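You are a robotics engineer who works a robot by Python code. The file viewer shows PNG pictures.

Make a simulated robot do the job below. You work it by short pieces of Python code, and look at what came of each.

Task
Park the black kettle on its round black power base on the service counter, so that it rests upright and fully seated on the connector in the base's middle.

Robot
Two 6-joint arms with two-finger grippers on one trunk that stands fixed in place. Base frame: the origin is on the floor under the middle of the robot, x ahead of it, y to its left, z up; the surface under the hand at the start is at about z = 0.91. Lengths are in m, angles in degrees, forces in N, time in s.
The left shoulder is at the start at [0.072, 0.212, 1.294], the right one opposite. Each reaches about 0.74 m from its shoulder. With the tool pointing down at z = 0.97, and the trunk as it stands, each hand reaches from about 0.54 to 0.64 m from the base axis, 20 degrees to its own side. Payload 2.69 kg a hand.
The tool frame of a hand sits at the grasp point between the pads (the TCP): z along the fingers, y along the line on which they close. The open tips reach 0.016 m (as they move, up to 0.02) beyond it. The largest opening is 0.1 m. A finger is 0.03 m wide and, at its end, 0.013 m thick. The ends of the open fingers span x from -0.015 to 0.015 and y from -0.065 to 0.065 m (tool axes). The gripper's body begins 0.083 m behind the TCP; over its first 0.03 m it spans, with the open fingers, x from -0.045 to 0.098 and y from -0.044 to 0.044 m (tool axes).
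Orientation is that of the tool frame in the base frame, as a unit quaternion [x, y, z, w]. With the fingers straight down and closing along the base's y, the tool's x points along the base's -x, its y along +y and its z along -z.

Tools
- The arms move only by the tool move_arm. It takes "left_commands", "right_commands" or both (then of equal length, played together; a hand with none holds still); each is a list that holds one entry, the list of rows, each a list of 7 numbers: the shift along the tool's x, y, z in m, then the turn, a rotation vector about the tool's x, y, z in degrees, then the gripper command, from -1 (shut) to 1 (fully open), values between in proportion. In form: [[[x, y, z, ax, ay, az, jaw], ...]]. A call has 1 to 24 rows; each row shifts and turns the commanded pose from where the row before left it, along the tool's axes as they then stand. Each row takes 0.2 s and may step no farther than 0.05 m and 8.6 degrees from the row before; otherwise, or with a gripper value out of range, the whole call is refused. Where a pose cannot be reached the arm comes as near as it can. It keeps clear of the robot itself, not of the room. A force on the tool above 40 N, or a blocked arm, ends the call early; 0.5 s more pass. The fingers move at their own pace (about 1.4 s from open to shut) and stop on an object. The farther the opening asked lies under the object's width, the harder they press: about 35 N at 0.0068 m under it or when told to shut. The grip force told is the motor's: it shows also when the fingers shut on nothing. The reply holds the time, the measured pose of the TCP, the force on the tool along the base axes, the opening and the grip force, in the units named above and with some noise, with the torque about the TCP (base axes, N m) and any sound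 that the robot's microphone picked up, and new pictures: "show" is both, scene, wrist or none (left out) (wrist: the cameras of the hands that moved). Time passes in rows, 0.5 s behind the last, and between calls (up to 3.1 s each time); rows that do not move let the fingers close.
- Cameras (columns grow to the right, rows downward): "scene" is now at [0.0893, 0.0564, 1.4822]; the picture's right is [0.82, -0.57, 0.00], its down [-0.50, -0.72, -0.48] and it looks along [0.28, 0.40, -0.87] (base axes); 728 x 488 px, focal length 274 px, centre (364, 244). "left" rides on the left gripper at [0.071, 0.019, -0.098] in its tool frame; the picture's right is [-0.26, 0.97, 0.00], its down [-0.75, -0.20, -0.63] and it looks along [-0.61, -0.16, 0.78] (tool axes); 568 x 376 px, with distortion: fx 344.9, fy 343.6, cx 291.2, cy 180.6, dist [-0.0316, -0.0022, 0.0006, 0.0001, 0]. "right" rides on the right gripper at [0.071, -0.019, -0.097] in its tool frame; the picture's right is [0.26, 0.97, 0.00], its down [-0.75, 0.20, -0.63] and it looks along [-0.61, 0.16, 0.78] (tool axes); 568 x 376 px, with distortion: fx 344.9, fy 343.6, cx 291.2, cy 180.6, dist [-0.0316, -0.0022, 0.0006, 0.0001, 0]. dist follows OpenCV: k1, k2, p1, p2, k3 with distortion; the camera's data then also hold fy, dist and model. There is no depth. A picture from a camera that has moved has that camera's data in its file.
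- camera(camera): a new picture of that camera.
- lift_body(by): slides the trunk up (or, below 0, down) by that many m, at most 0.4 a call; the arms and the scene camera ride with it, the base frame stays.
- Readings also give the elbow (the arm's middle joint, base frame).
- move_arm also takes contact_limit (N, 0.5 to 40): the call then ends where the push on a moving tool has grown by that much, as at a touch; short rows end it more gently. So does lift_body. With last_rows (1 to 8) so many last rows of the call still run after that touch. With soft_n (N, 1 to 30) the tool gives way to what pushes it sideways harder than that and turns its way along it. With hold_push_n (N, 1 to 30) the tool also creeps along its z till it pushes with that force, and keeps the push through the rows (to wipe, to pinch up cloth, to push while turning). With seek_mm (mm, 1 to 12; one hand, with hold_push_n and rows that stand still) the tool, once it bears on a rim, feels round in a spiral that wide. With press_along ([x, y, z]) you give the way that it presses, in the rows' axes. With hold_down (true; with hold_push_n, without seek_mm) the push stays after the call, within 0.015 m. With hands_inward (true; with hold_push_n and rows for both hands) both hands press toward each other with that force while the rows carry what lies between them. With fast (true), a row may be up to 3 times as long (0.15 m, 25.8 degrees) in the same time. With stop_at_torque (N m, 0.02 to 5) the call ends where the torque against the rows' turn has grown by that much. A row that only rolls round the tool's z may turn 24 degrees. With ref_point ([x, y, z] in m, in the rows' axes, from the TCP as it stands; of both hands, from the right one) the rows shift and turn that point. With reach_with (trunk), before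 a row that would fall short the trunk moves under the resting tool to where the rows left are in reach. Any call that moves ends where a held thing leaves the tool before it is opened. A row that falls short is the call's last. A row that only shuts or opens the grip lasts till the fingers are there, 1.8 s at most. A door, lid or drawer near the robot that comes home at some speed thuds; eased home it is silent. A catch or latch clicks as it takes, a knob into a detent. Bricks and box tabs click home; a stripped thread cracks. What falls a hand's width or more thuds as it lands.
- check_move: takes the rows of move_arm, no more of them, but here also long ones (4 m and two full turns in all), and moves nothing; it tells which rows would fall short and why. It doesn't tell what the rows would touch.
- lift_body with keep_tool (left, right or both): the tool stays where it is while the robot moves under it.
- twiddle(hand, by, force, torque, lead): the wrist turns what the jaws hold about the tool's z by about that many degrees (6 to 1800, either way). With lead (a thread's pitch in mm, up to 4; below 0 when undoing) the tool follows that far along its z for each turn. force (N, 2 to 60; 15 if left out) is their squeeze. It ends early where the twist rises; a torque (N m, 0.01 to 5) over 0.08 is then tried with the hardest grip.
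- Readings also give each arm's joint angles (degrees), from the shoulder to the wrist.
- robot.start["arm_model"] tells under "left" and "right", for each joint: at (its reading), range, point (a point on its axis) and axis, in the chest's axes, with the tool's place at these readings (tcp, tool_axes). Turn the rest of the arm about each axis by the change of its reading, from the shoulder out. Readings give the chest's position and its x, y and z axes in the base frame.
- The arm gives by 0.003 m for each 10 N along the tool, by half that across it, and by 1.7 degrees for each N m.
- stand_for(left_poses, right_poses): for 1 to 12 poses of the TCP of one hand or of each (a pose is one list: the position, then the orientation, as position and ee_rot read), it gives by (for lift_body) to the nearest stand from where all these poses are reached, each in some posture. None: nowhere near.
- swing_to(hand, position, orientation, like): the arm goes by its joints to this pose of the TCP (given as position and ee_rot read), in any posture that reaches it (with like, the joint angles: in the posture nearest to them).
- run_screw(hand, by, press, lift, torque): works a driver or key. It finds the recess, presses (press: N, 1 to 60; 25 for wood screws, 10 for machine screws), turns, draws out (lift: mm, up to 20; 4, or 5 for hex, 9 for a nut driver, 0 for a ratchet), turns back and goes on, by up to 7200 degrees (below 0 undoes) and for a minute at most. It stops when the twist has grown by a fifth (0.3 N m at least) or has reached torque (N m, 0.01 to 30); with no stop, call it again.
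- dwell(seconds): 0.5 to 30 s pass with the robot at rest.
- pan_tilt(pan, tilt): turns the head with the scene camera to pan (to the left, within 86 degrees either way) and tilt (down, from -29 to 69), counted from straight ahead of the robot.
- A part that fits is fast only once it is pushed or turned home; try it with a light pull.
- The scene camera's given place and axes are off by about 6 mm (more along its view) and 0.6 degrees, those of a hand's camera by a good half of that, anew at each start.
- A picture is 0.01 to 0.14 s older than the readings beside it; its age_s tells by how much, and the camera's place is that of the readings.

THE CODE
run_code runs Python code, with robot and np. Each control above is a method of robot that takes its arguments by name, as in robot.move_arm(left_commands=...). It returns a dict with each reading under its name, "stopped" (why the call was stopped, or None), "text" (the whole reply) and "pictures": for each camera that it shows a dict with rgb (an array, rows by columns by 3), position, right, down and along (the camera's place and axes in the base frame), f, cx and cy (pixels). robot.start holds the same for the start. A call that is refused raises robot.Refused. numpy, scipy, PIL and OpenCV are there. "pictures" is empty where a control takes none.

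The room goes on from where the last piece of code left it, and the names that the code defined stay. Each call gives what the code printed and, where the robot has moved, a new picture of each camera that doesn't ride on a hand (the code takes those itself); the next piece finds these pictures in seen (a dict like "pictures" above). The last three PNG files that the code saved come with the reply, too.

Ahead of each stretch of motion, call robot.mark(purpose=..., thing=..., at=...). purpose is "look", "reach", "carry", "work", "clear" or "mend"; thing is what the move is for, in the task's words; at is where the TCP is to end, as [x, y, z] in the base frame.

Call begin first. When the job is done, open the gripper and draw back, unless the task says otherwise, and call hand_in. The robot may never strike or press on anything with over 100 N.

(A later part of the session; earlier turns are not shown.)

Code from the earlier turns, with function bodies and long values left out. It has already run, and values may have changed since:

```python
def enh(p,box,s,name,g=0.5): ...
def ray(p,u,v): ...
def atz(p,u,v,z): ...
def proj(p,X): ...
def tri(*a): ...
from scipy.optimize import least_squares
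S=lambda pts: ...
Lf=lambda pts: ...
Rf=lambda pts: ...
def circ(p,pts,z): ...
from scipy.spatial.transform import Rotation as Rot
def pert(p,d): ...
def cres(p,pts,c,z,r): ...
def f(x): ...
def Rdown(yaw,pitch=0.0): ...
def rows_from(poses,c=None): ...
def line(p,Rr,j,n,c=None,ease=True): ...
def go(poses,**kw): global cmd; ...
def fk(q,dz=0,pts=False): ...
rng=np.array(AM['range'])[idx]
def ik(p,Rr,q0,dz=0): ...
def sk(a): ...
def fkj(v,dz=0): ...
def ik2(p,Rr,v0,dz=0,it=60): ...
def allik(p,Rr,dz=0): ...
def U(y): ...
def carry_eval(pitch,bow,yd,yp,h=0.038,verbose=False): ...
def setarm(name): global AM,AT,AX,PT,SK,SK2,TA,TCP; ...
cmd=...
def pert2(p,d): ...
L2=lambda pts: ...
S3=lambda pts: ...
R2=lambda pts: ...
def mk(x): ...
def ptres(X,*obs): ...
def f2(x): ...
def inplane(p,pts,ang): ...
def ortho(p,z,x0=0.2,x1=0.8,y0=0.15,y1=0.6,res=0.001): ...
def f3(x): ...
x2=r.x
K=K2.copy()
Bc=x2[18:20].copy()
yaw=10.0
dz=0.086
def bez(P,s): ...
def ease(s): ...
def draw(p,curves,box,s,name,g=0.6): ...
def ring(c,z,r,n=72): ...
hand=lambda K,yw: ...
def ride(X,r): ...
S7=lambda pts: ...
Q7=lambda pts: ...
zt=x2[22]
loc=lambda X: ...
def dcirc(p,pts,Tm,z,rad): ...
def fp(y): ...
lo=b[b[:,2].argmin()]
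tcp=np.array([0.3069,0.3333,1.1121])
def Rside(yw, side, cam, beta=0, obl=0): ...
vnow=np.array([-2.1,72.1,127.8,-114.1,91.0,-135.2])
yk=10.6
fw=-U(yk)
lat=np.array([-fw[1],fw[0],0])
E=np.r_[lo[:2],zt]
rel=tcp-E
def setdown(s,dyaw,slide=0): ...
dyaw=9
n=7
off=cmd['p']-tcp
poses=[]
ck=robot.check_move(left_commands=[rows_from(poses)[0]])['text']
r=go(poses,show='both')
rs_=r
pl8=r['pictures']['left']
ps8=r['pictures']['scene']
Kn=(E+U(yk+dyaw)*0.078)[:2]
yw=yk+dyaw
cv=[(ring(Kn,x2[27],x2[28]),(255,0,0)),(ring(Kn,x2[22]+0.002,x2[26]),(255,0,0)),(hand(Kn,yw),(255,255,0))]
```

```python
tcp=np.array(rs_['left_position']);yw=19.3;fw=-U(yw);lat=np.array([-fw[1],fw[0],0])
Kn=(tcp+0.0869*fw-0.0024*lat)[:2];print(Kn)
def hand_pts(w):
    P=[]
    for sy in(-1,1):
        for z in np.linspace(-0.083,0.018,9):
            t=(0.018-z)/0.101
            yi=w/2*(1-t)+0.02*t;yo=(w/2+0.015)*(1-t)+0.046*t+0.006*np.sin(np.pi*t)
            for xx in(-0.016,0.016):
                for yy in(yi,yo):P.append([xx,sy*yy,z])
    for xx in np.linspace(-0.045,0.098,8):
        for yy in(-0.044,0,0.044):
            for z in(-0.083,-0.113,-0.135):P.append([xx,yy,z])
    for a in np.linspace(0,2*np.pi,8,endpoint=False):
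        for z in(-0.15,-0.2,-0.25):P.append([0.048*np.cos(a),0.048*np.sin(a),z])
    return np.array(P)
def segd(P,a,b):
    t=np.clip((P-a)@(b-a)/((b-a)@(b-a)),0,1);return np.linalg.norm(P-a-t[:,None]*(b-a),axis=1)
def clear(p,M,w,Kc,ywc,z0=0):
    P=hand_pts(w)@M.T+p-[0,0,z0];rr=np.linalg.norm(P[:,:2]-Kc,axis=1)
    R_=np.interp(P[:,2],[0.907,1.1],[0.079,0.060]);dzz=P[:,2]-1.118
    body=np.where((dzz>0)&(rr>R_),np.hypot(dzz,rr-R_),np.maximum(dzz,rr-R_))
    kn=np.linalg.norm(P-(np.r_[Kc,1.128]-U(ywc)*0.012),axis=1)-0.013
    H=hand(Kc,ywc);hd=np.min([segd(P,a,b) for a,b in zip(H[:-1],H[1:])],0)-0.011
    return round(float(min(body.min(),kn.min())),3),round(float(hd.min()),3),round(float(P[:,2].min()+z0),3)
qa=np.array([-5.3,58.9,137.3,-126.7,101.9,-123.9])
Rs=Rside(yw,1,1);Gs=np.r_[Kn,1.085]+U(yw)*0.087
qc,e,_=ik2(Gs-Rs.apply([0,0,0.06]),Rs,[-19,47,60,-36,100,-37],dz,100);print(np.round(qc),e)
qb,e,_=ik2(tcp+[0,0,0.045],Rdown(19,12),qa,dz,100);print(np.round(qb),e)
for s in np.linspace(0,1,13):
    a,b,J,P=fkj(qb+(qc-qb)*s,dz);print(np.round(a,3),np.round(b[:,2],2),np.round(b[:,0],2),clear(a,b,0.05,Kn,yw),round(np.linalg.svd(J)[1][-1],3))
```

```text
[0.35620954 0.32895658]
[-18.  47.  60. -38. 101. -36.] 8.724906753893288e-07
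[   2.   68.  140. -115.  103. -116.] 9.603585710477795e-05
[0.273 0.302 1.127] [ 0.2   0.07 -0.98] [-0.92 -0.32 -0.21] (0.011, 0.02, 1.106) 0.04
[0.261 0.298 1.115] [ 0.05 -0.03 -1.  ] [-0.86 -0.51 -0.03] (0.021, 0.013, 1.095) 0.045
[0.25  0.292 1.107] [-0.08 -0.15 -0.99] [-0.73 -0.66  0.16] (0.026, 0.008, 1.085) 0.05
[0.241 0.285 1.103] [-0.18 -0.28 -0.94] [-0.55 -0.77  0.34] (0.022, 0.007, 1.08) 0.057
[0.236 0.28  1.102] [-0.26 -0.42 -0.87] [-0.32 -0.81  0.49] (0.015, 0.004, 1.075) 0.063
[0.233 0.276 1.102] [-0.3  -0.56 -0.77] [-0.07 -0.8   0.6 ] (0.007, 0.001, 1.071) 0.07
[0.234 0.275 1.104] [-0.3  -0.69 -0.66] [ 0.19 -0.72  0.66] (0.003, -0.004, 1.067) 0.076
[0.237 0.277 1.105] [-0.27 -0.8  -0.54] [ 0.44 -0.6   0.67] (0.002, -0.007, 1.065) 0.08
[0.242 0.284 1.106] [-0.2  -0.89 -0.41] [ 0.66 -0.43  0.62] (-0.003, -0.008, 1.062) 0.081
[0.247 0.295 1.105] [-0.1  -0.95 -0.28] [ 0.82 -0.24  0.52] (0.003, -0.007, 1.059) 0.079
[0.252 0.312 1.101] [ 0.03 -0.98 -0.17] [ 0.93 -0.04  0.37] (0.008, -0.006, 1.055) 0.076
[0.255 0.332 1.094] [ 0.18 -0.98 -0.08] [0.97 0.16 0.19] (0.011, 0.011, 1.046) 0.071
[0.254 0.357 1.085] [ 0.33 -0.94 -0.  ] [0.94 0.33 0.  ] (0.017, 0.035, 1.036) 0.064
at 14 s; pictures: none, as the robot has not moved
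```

```python
def clear_raw(p,M,w,Kc,ywc):
    P=HP@M.T+p;rr=np.linalg.norm(P[:,:2]-Kc,axis=1)
    R_=np.interp(P[:,2],[0.907,1.1],[0.079,0.060]);dzz=P[:,2]-1.118
    body=np.where((dzz>0)&(rr>R_),np.hypot(dzz,rr-R_),np.maximum(dzz,rr-R_))
    kn=np.linalg.norm(P-(np.r_[Kc,1.128]-U(ywc)*0.012),axis=1)-0.013
    hd=np.min([segd(P,a,b) for a,b in zip(HH[:-1],HH[1:])],0)-0.011
    return np.minimum(body,kn),hd
HP=hand_pts(0.055);HH=hand(Kn,yw)
qc,e,_=ik2(Gs-Rs.apply([0,0,0.065]),Rs,qc,dz,100)
qb,e,_=ik2(tcp+[0,0,0.02],Rdown(19,12),qa,dz,100)
ss=np.linspace(0,1,25)
def path(c,s): return bez([qb,*c.reshape(3,6),qc],s)
def cost(c):
    out=[];Ps=[];Qs=[]
    for s in ss:
        qv=path(c,s);a,b,J,_=fkj(qv,dz);Ps.append(a);Qs.append(qv)
        bd,hd=clear_raw(a,b,0.055,Kn,yw)
        out+=[np.maximum(0,min(0.016,0.006+s*0.08)-bd)*60,np.maximum(0,min(0.022,0.012+s*0.08)-hd)*60,np.maximum(0,qv-(rng[:,1]-5))*0.1,np.maximum(0,(rng[:,0]+5)-qv)*0.1,[max(0,0.036-np.linalg.svd(J)[1][-1])*40]]
    out+=[np.diff(Ps,axis=0).ravel()*6,np.diff(Qs,axis=0).ravel()*0.008]
    return np.concatenate(out)
c0=np.array([qb+(qc-qb)*s for s in(0.25,0.5,0.75)])+np.array([5,12,-3,5,0,0])
r=least_squares(cost,c0.ravel(),x_scale=10,max_nfev=60);copt=r.x;print(r.cost)
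for s in np.linspace(0,1,17):
    qv=path(copt,s);a,b,J,P=fkj(qv,dz);print(np.round(qv),np.round(a,3),np.round(b[:,2],2),clear(a,b,0.055,Kn,yw),round(np.linalg.svd(J)[1][-1],3))
print('model vs real',fkj(qa,dz)[0]-tcp,np.degrees((Rot.from_matrix(fkj(qa,dz)[1]).inv()*Rot.from_quat(rs_['left_ee_rot'])).magnitude()))
```

```text
0.0544480349914542
[  -2.   63.  138. -121.  103. -120.] [0.273 0.302 1.102] [ 0.2   0.07 -0.98] (0.011, 0.014, 1.081) 0.046
[   2.   65.  136. -113.  105. -119.] [0.271 0.301 1.117] [ 0.13  0.03 -0.99] (0.016, 0.019, 1.097) 0.045
[   4.   67.  132. -106.  106. -115.] [0.266 0.304 1.128] [ 0.03 -0.01 -1.  ] (0.018, 0.022, 1.109) 0.044
[   4.   69.  127.  -99.  107. -109.] [0.259 0.309 1.136] [-0.08 -0.06 -0.99] (0.019, 0.022, 1.116) 0.045
[   3.   70.  121.  -93.  108. -103.] [0.251 0.314 1.141] [-0.19 -0.14 -0.97] (0.018, 0.023, 1.119) 0.047
[  2.  71. 114. -87. 108. -96.] [0.245 0.32  1.145] [-0.28 -0.24 -0.93] (0.017, 0.022, 1.118) 0.05
[ -0.  71. 107. -81. 108. -90.] [0.24  0.325 1.147] [-0.35 -0.35 -0.87] (0.016, 0.022, 1.116) 0.053
[ -3.  71. 101. -76. 108. -85.] [0.237 0.329 1.147] [-0.38 -0.47 -0.79] (0.017, 0.024, 1.111) 0.057
[ -5.  70.  94. -71. 108. -81.] [0.235 0.334 1.144] [-0.38 -0.59 -0.71] (0.019, 0.027, 1.106) 0.061
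[ -8.  68.  88. -66. 108. -79.] [0.233 0.338 1.14 ] [-0.35 -0.71 -0.61] (0.019, 0.026, 1.099) 0.065
[-11.  66.  83. -61. 107. -76.] [0.233 0.342 1.135] [-0.29 -0.8  -0.52] (0.016, 0.023, 1.091) 0.067
[-13.  63.  78. -57. 107. -74.] [0.233 0.346 1.128] [-0.21 -0.88 -0.42] (0.019, 0.022, 1.083) 0.069
[-15.  60.  73. -53. 106. -72.] [0.234 0.349 1.12 ] [-0.11 -0.94 -0.33] (0.022, 0.023, 1.074) 0.069
[-16.  57.  69. -49. 105. -68.] [0.236 0.351 1.112] [-0.   -0.97 -0.24] (0.021, 0.026, 1.065) 0.069
[-17.  54.  66. -45. 104. -62.] [0.24  0.354 1.103] [ 0.11 -0.98 -0.15] (0.019, 0.03, 1.056) 0.068
[-18.  50.  62. -41. 103. -52.] [0.245 0.357 1.095] [ 0.22 -0.97 -0.07] (0.018, 0.035, 1.044) 0.066
[-18.  47.  59. -38. 102. -36.] [0.253 0.362 1.085] [ 0.33 -0.94 -0.  ] (0.019, 0.039, 1.035) 0.063
model vs real [-0.00062559  0.00014862  0.00082813] 0.1823190416095056
at 14 s; pictures: none, as the robot has not moved
```

```python
sd=np.linspace(0,1,401);FK=[fkj(path(copt,s),dz)[:2] for s in sd]
Pp=np.array([f[0] for f in FK]);RR=Rot.from_matrix(np.array([f[1] for f in FK]))
da=np.degrees((RR[:-1].inv()*RR[1:]).magnitude());dp=np.linalg.norm(np.diff(Pp,axis=0),axis=1)
cum=np.r_[0,np.cumsum(np.hypot(da,dp*300))];print(cum[-1],da.sum())
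def at(c):
    i=int(np.clip(np.searchsorted(cum,c),0,400));return (Pp[i],RR[i],0.1)
steps2=np.r_[5,7,[8.1]*19,7,5,3];c1=max(cum[-1]-steps2.sum(),12);steps2*= (cum[-1]-c1)/steps2.sum();print(c1,steps2.max())
n1=int(np.ceil(c1/7.5))
first=[(cmd['p'],cmd['R'],0.1),(tcp+[0,0,0.008],cmd['R'],0.1),(Pp[0],RR[0],0.1)]+[at(c1*(i+1)/n1) for i in range(n1)]
second=[at(c1+c) for c in np.cumsum(steps2)]
second[-1]=(Gs-Rs.apply([0,0,0.065]),Rs,0.1)
r1,c_=rows_from(first);r2,_=rows_from(second,c_)
print(len(r1),len(r2),max(np.linalg.norm(a[3:6]) for a in r1+r2))
ck=robot.check_move(left_commands=[r1])['text'];print(ck)
assert 'every row' in ck and max(np.linalg.norm(a[3:6]) for a in r1+r2)<8.6
robot.mark(purpose='mend',thing='black kettle (handle, new grip from the side)',at=[float(a) for a in Gs])
r=go(first,show='wrist')
enh(r['pictures']['left'],(0,0,568,376),1,'l0.png',0.6)
ck=robot.check_move(left_commands=[rows_from(second)[0]])['text'];print(ck)
if 'every row' in ck and not r['stopped'] and abs(r['left_force'][2])<2.5:
    r=go(second,show='both')
    rp=r;pl9=r['pictures']['left'];ps9=r['pictures']['scene']
    cv=[(ring(Kn,x2[27],x2[28]),(255,0,0)),(ring(Kn,x2[22]+0.002,x2[26]),(255,0,0)),(hand(Kn,yw),(255,255,0))]
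    draw(pert2(pl9,x2[6:12]),cv,(0,0,568,376),2,'l.png')
    draw(pert2(ps9,x2[0:6]),cv,(200,318,410,488),6,'s.png')
```

```text
200.75102623085712 194.0040158607315
19.851026230857116 8.1
6 24 8.4959450103718
every row is in reach
time_s: 16.0
left_position: [0.2634, 0.3069, 1.1317]
left_ee_rot: [-0.232, 0.973, -0.01, -0.009]
left_force: [-0.4, 0.2, 0.3]
left_torque: [-0.02, 0.01, 0.01]
left_grip_width: 0.0549
left_gripper_force: 0.0
left_joint angles: [3.1, 68.6, 0.0, 130.0, -103.2, 105.6, -113.3]
left_elbow: [0.1106, 0.4808, 1.2785]
right_position: [0.5237, 0.0532, 1.3396]
right_ee_rot: [0.001, 1.0, -0.001, 0.0]
right_force: [-0.6, -0.6, 0.3]
right_torque: [0.0, -0.03, 0.01]
right_grip_width: 0.0998
right_gripper_force: 0.1
right_joint angles: [106.1, -0.4, 0.0, 14.6, -156.9, 112.9, -152.5]
right_elbow: [0.3426, -0.0895, 1.4752]
left joints allow a turn about the tool's z of: [60.0, -280.0]
trunk travel left (down, up): [-0.937, 0.003]
chest position: [0.0001, 0.001, 1.381]
chest axes: [[1.0, 0.0, 0.0], [0.0, 1.0, -0.0004], [0.0, 0.0004, 1.0]]
head pan, tilt: [32.1, 30.0]
every row is in reach
time_s: 21.2
left_position: [0.2532, 0.3634, 1.0841]
left_ee_rot: [0.696, 0.12, 0.118, 0.698]
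left_force: [-0.2, 0.6, 0.3]
left_torque: [-0.04, -0.02, 0.03]
left_grip_width: 0.0549
left_gripper_force: 0.1
left_joint angles: [-17.5, 46.8, 0.0, 57.7, -38.0, 102.3, -36.8]
left_elbow: [0.0156, 0.4219, 1.1884]
right_position: [0.5237, 0.053, 1.3396]
right_ee_rot: [0.001, 1.0, -0.001, 0.0]
right_force: [-0.3, -0.4, -0.1]
right_torque: [0.0, 0.02, 0.03]
right_grip_width: 0.0998
right_gripper_force: 0.0
right_joint angles: [106.1, -0.4, 0.0, 14.6, -156.9, 112.9, -152.5]
right_elbow: [0.3426, -0.0895, 1.4752]
left joints allow a turn about the tool's z of: [130.0, -200.0]
trunk travel left (down, up): [-0.937, 0.003]
chest position: [0.0002, 0.0008, 1.381]
chest axes: [[1.0, 0.0, -0.0001], [0.0, 1.0, -0.0002], [0.0001, 0.0002, 1.0]]
head pan, tilt: [32.1, 30.0]
at 21 s; pictures: scene, l0.png, l.png, s.png
```

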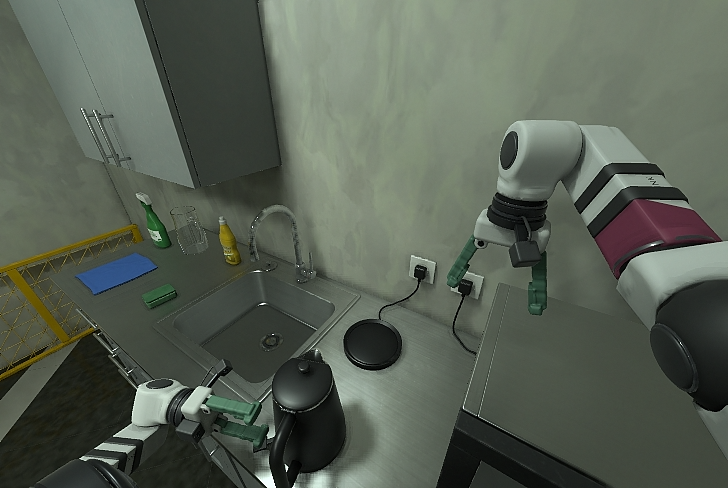

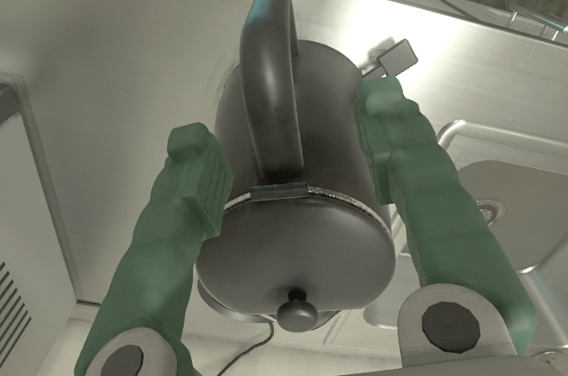

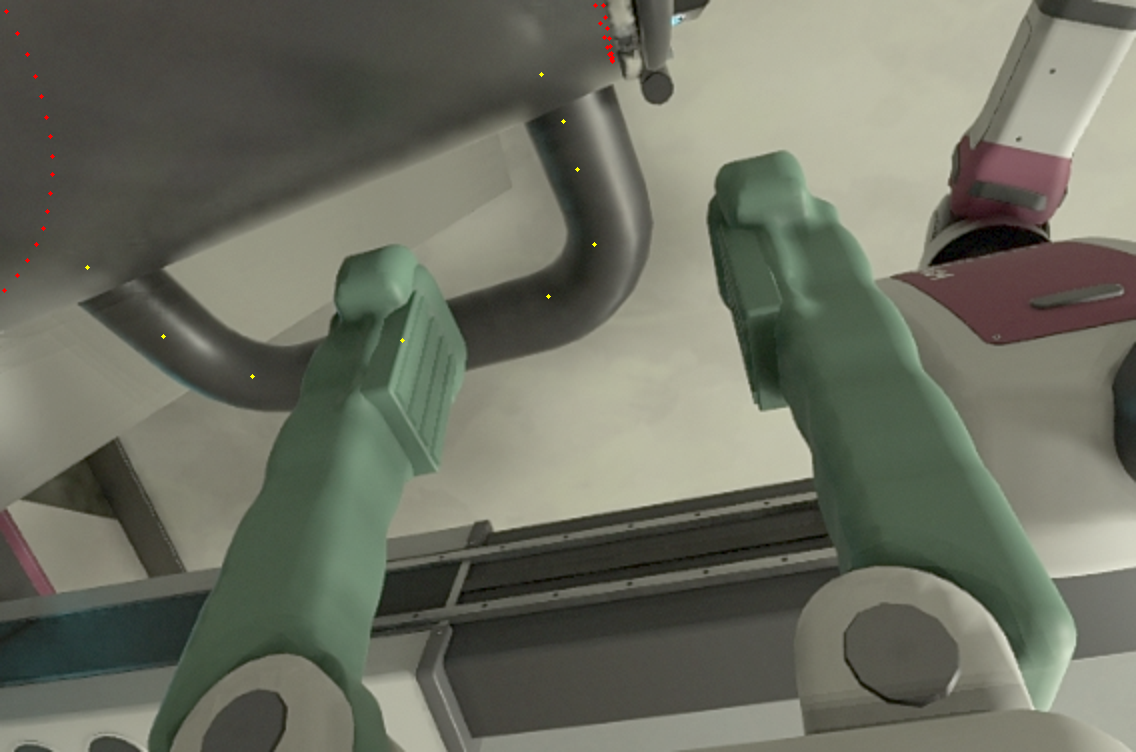

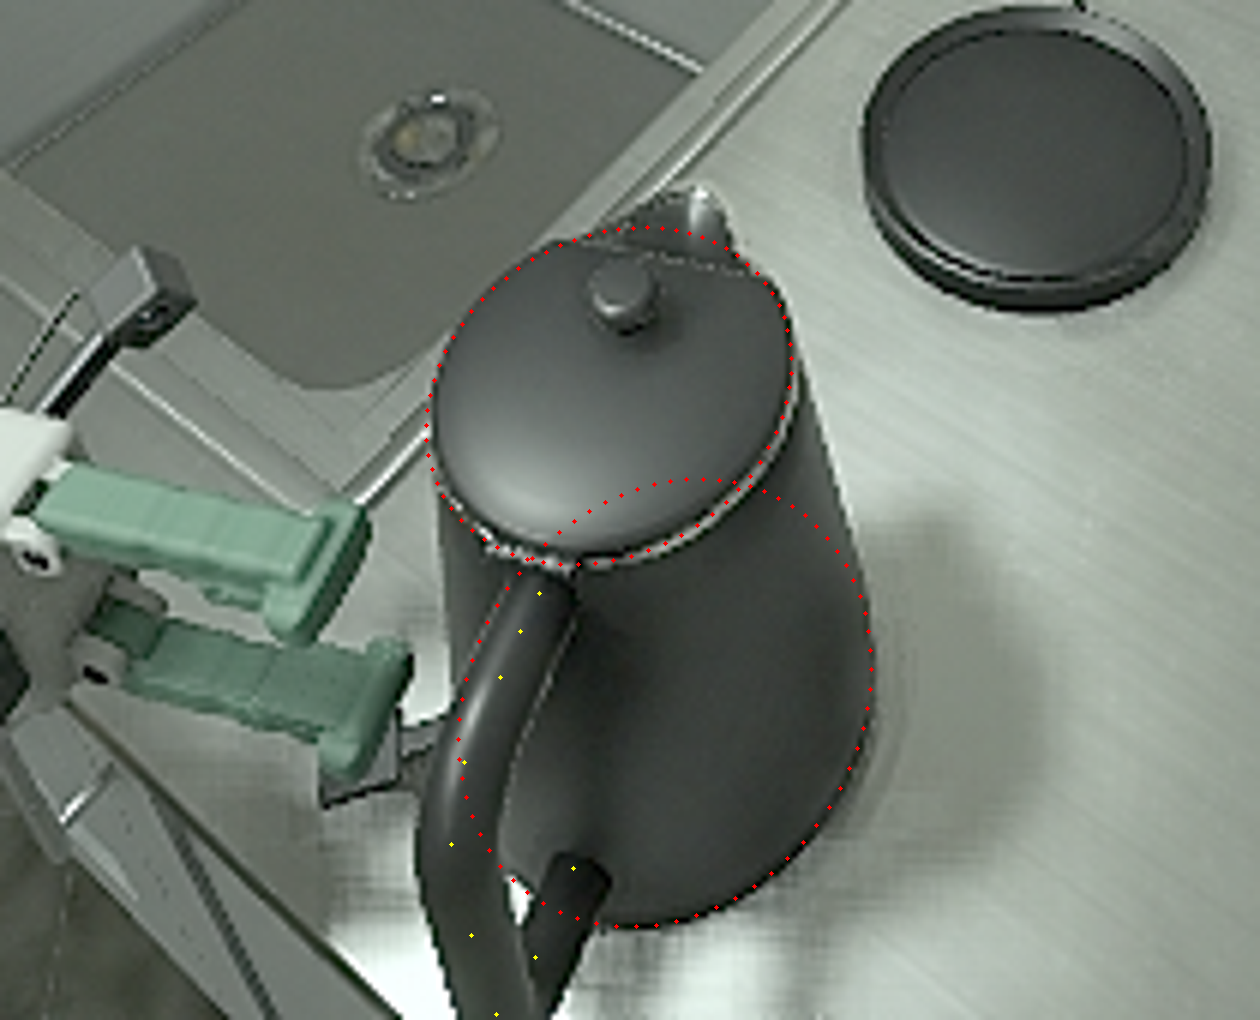

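```python
c9=pert2(pl9,x2[6:12]);K2=Kn
h=lambda pts:[(a/2,b/2) for a,b in pts]
inner=h([(527,125),(548,168),(566,215),(568,240),(556,262),(530,277),(450,299)])
outer=h([(612,88),(635,155),(652,220),(645,265),(620,305),(570,343),(470,372)])
for nm,c in (('corr',c9),('raw',pl9)):
    print(nm,'inner',inplane(c,inner,yw));print(nm,'outer',inplane(c,outer,yw))
    o,d=ray(c,657/2,88/2);t=((np.r_[Kn,0]+lat*0.014-o)@lat)/(d@lat);P=o+d*t;print('hinge',(P-np.r_[Kn,0])@U(yw),P[2])
Rt=Rot.from_quat(rp['left_ee_rot']).as_matrix();T=np.array(rp['left_position'])
for pt,yy in [((385,385),-.0275),((437,470),-.0275),((468,368),-.0275),((420,290),-.0275)]:
    o,d=ray(c9,pt[0]/2,pt[1]/2);o=Rt.T@(o-T);d=Rt.T@d;print(np.round(o+d*(yy-o[1])/d[1],4))
enh(pl9,(150,20,430,250),5,'l.png',0.6)
```

```text
corr inner [(0.071, 1.076), (0.083, 1.078), (0.096, 1.079), (0.104, 1.077), (0.11, 1.072), (0.112, 1.064), (0.114, 1.039)]
corr outer [(0.067, 1.098), (0.085, 1.1), (0.104, 1.101), (0.117, 1.096), (0.128, 1.086), (0.138, 1.069), (0.141, 1.035)]
hinge 0.06538016745701984 1.1079248429305144
raw inner [(0.07, 1.076), (0.081, 1.077), (0.095, 1.078), (0.102, 1.077), (0.108, 1.072), (0.11, 1.063), (0.112, 1.039)]
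raw outer [(0.066, 1.097), (0.083, 1.099), (0.102, 1.099), (0.115, 1.095), (0.126, 1.085), (0.135, 1.068), (0.138, 1.035)]
hinge 0.06439291042365765 1.1067410963651199
[ 0.0101 -0.0275 -0.019 ]
[-0.0107 -0.0275 -0.0184]
[-0.0145 -0.0275  0.0141]
[ 0.0092 -0.0275  0.0093]
at 21 s; pictures: l.png
```

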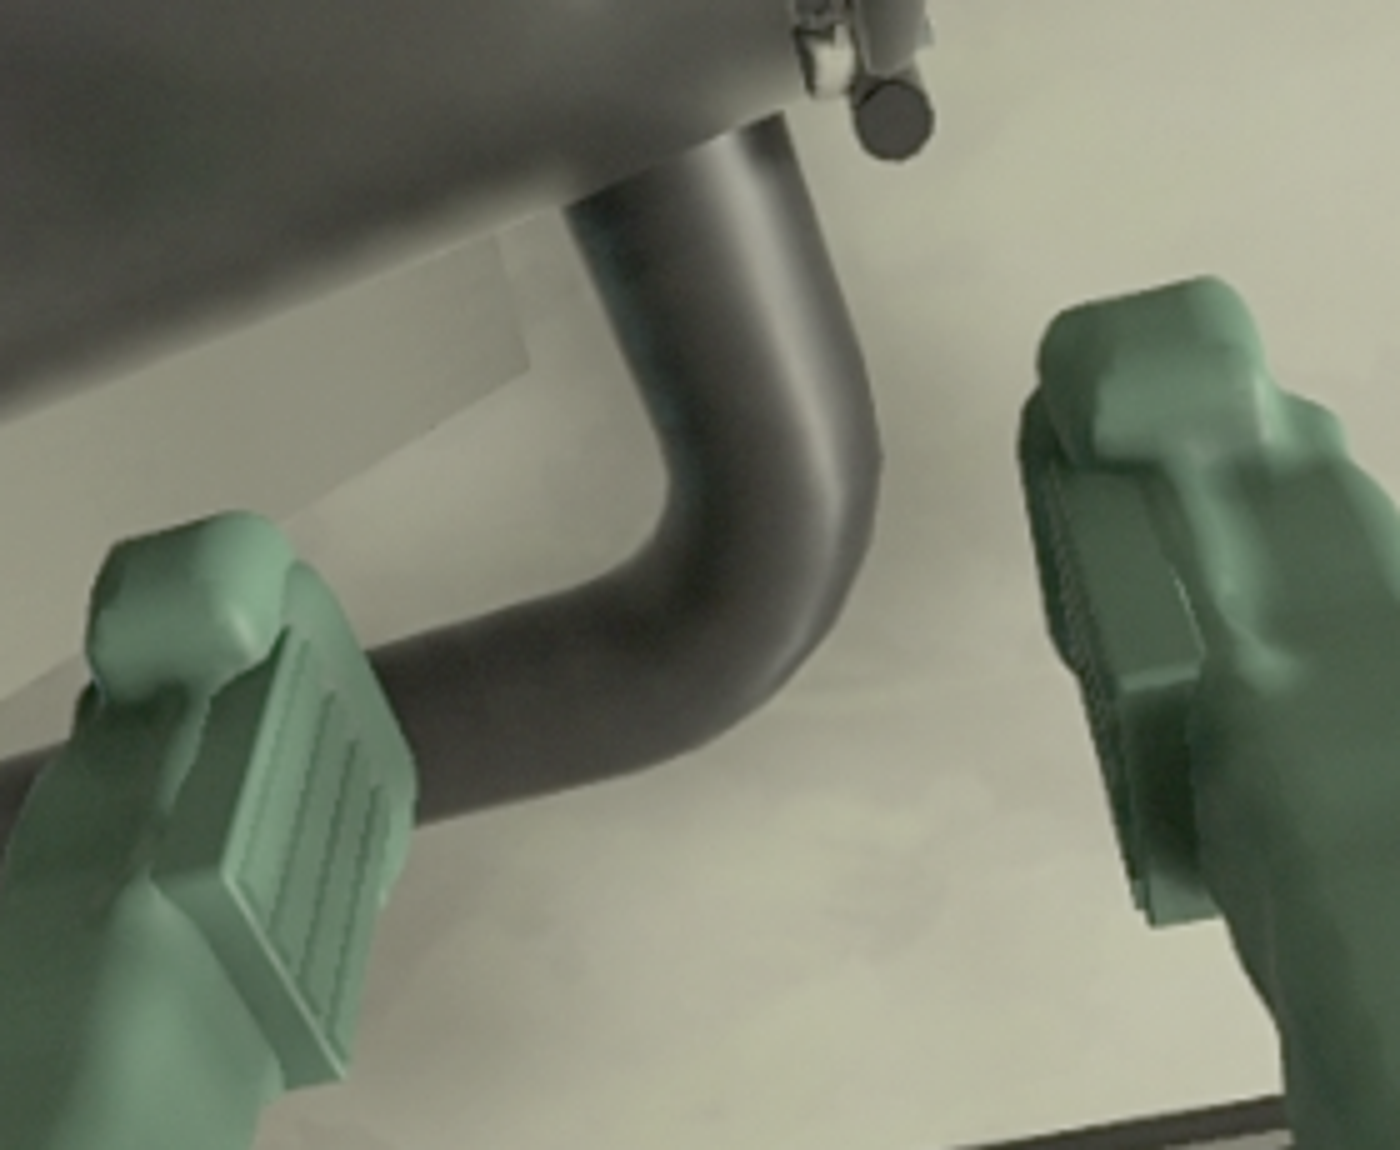

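```python
Gs=np.r_[Kn,1.0885]+U(yw)*0.087+Rs.apply([0,0,0.005])
poses=line(Gs,Rs,0.0,7)
ck=robot.check_move(left_commands=[rows_from(poses)[0]])['text'];print(ck)
assert 'every row' in ck
robot.mark(purpose='reach',thing='black kettle (handle)',at=[float(a) for a in Gs])
r=go(poses,show='both')
pl10=r['pictures']['left'];ps10=r['pictures']['scene']
HB=[(0.06,1.086),(0.072,1.087),(0.085,1.0885),(0.102,1.089),(0.118,1.079),(0.125,1.06),(0.126,1.02),(0.126,0.968),(0.104,0.95),(0.077,0.944)]
cv=[(ring(Kn,x2[27],x2[28]),(255,0,0)),(ring(Kn,x2[22]+0.002,x2[26]),(255,0,0)),(hand(Kn,yw),(255,255,0))]
draw(pert2(pl10,x2[6:12]),cv,(0,0,568,376),2,'l.png')
draw(pert2(ps10,x2[0:6]),cv,(200,318,410,488),6,'s.png')
```

```text
every row is in reach
time_s: 23.2
left_position: [0.277, 0.2963, 1.0887]
left_ee_rot: [0.696, 0.117, 0.118, 0.698]
left_force: [-0.1, -0.3, 0.1]
left_torque: [0.04, 0.0, 0.03]
left_grip_width: 0.0497
left_gripper_force: 0.4
left_joint angles: [-19.3, 41.4, 0.0, 74.4, -42.1, 89.0, -29.6]
left_elbow: [0.0034, 0.4018, 1.1703]
right_position: [0.5237, 0.0531, 1.3396]
right_ee_rot: [0.001, 1.0, -0.001, 0.0]
right_force: [0.4, 0.8, 0.0]
right_torque: [0.03, 0.0, 0.02]
right_grip_width: 0.0998
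right_gripper_force: 0.0
right_joint angles: [106.1, -0.4, 0.0, 14.6, -156.9, 112.9, -152.5]
right_elbow: [0.3426, -0.0895, 1.4752]
left joints allow a turn about the tool's z of: [140.0, -200.0]
trunk travel left (down, up): [-0.937, 0.003]
chest position: [0.0002, 0.0009, 1.381]
chest axes: [[1.0, 0.0, -0.0001], [0.0, 1.0, -0.0003], [0.0001, 0.0003, 1.0]]
head pan, tilt: [32.1, 30.0]
at 23 s; pictures: scene, l.png, s.png
```

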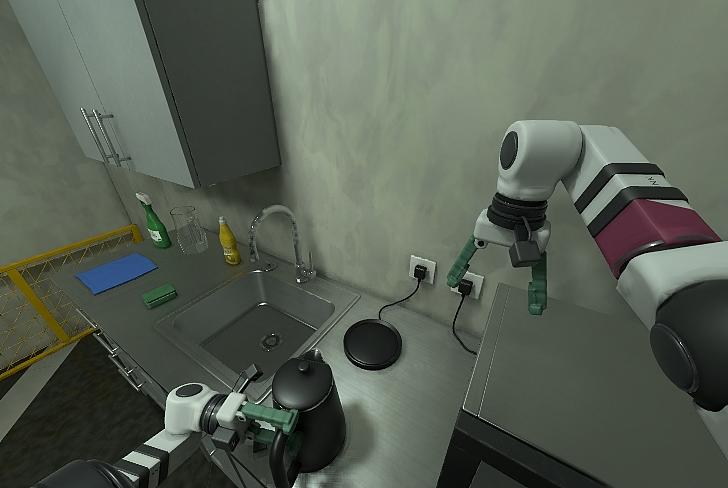

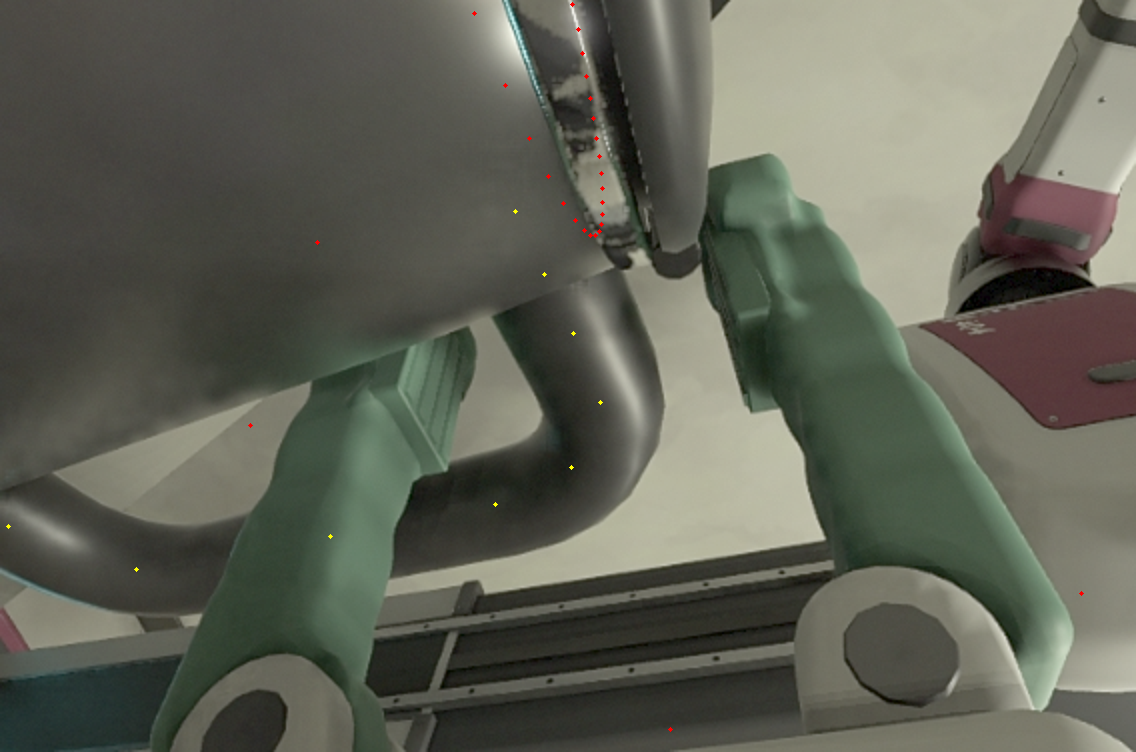

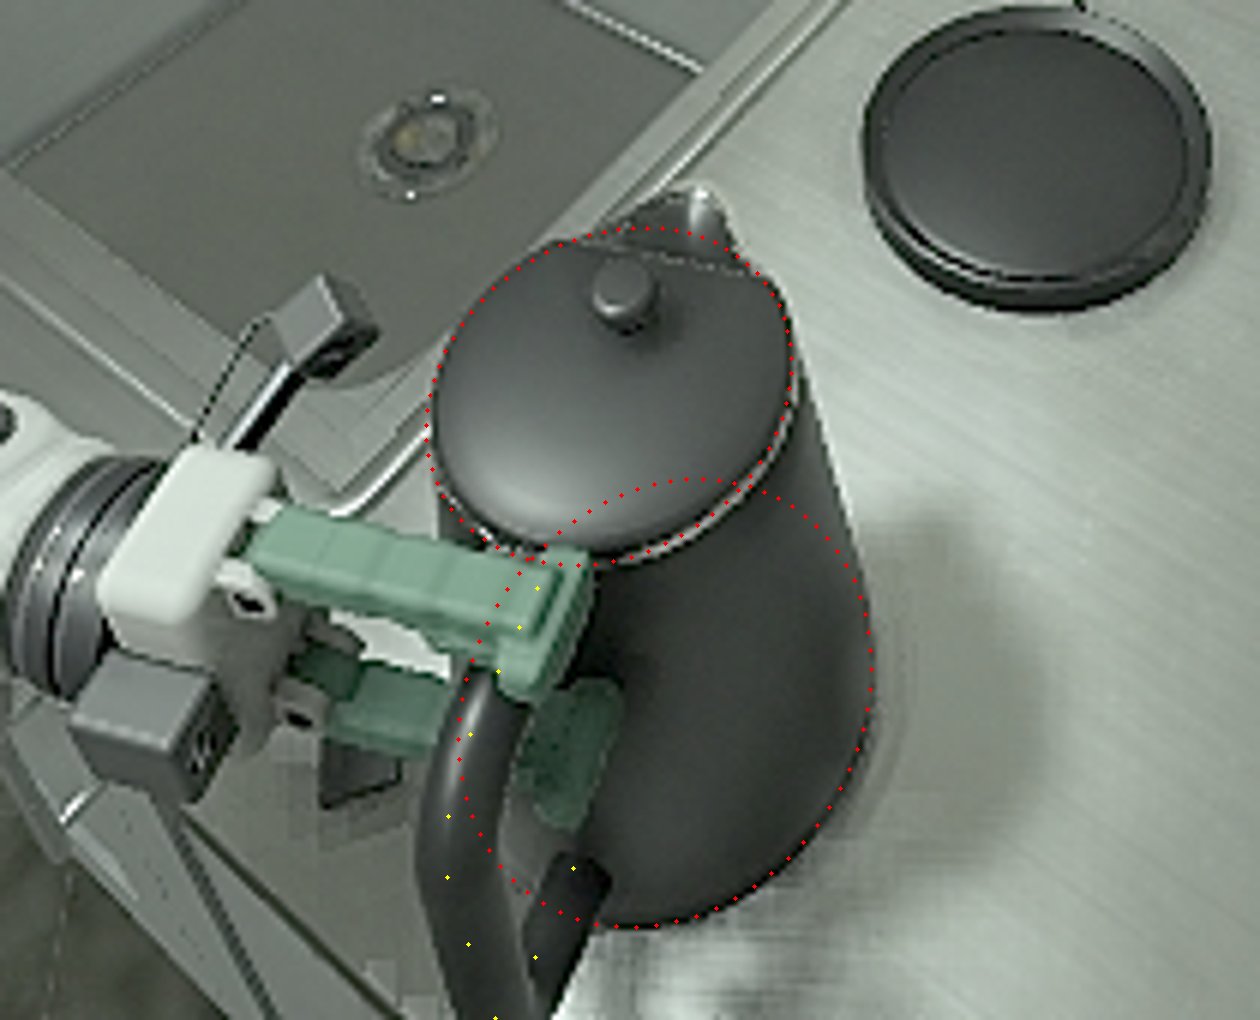

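```python
r=go([(cmd['p'],cmd['R'],-1.0),(cmd['p'],cmd['R'],-1.0)],show='both')
rg2=r;pl11=r['pictures']['left'];ps11=r['pictures']['scene']
draw(pert2(pl11,x2[6:12]),cv,(0,0,568,376),2,'l.png')
draw(pert2(ps11,x2[0:6]),cv,(200,318,410,488),6,'s.png')
```

```text
time_s: 24.8
left_position: [0.2761, 0.296, 1.0885]
left_ee_rot: [0.696, 0.125, 0.112, 0.698]
left_force: [-1.7, -0.5, 0.4]
left_mean force: [-0.19, -0.28, 0.06]
left_torque: [-0.16, 0.63, 0.09]
left_grip_width: 0.0144
left_gripper_force: 35.0
left_joint angles: [-19.5, 41.5, 0.0, 74.6, -42.0, 88.8, -28.5]
left_elbow: [0.003, 0.404, 1.1716]
right_position: [0.5249, 0.0535, 1.3397]
right_ee_rot: [0.001, 1.0, -0.001, 0.0]
right_force: [-0.2, 0.9, -0.5]
right_mean force: [-0.25, 0.24, 0.11]
right_torque: [0.01, 0.01, -0.02]
right_grip_width: 0.0998
right_gripper_force: 0.1
right_joint angles: [106.1, -0.3, 0.0, 14.6, -156.9, 112.9, -152.5]
right_elbow: [0.3426, -0.0895, 1.4752]
left joints allow a turn about the tool's z of: [140.0, -200.0]
trunk travel left (down, up): [-0.937, 0.003]
chest position: [0.0011, 0.0006, 1.3797]
chest axes: [[1.0, 0.0, -0.0001], [0.0, 1.0, -0.0001], [0.0001, 0.0001, 1.0]]
head pan, tilt: [32.1, 30.0]
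at 25 s; pictures: scene, l.png, s.png
```

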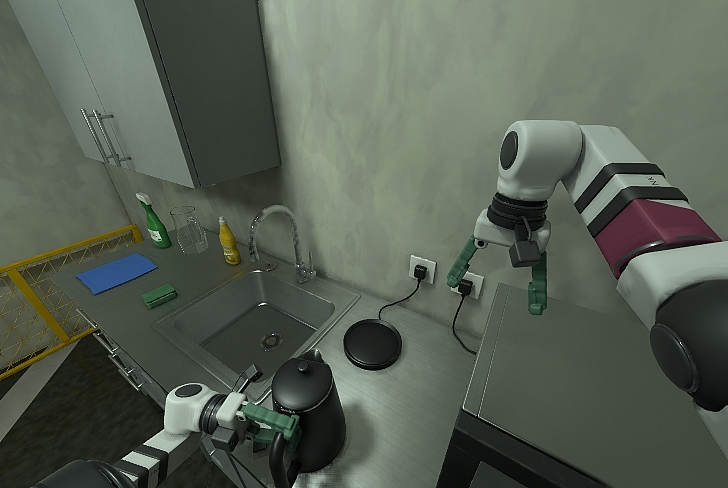

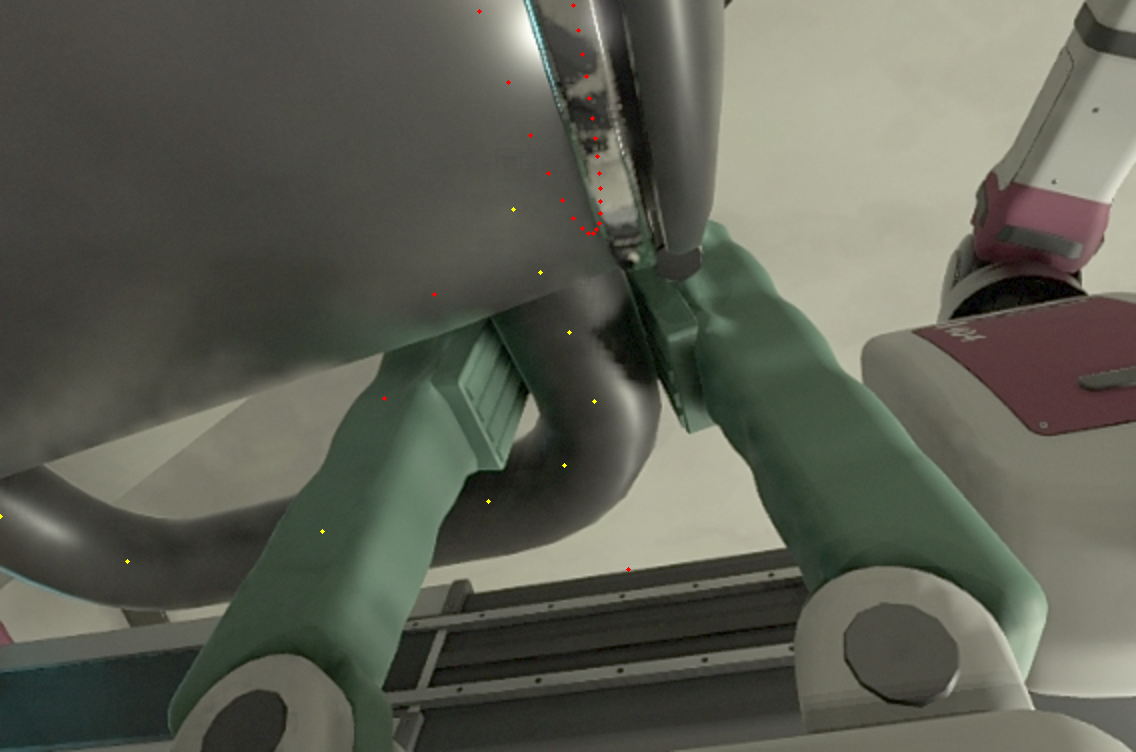

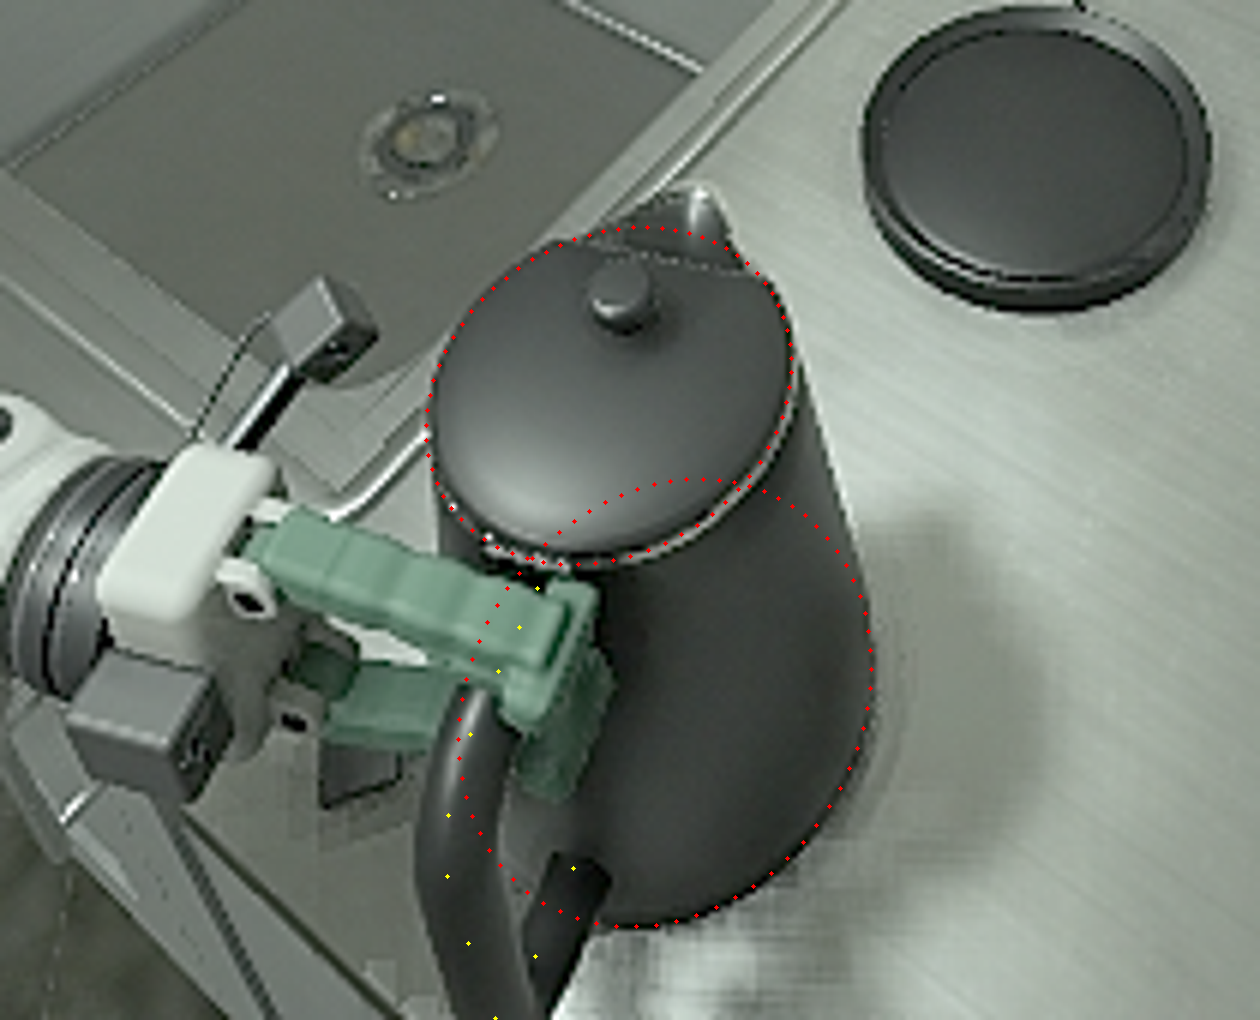

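```python
yd=47.0
dest=np.r_[Bc,1.10]+U(yd)*0.087+Rside(yd,1,1).apply([0,0,0.005])
robot.mark(purpose='carry',thing='black kettle',at=[float(a) for a in dest])
r=go(line(cmd['p']+[0,0,0.035],cmd['R']*Rot.from_euler('z',2.5,degrees=True),-1,6),show='both')
rl2=r;pl12=r['pictures']['left'];ps12=r['pictures']['scene']
Tg=(np.array(rg2['left_position']),Rot.from_quat(rg2['left_ee_rot']))
cvr=[(ride(X,r),c) for X,c in cv]
draw(pert2(pl12,x2[6:12]),cvr,(0,0,568,376),2,'l.png')
draw(pert2(ps12,x2[0:6]),cvr,(200,318,410,488),6,'s.png')
```

```text
time_s: 27.2
left_position: [0.2763, 0.2958, 1.1237]
left_ee_rot: [0.7, 0.105, 0.132, 0.694]
left_force: [-0.9, 0.5, -8.1]
left_torque: [-0.25, 0.55, 0.01]
left_grip_width: 0.0136
left_gripper_force: 35.7
left_joint angles: [-23.4, 46.2, 0.0, 84.3, -37.2, 83.4, -28.5]
left_elbow: [-0.0112, 0.415, 1.1938]
right_position: [0.5247, 0.0546, 1.3392]
right_ee_rot: [0.001, 1.0, -0.001, 0.0]
right_force: [-0.3, 0.5, -0.4]
right_torque: [0.03, -0.03, -0.02]
right_grip_width: 0.0998
right_gripper_force: 0.0
right_joint angles: [106.1, -0.4, 0.0, 14.6, -156.9, 112.9, -152.5]
right_elbow: [0.3426, -0.0895, 1.4752]
left joints allow a turn about the tool's z of: [140.0, -200.0]
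trunk travel left (down, up): [-0.937, 0.003]
chest position: [0.0013, 0.0008, 1.3802]
chest axes: [[1.0, 0.0, -0.001], [0.0, 1.0, -0.001], [0.001, 0.001, 1.0]]
head pan, tilt: [32.1, 30.0]
at 27 s; pictures: scene, l.png, s.png
```

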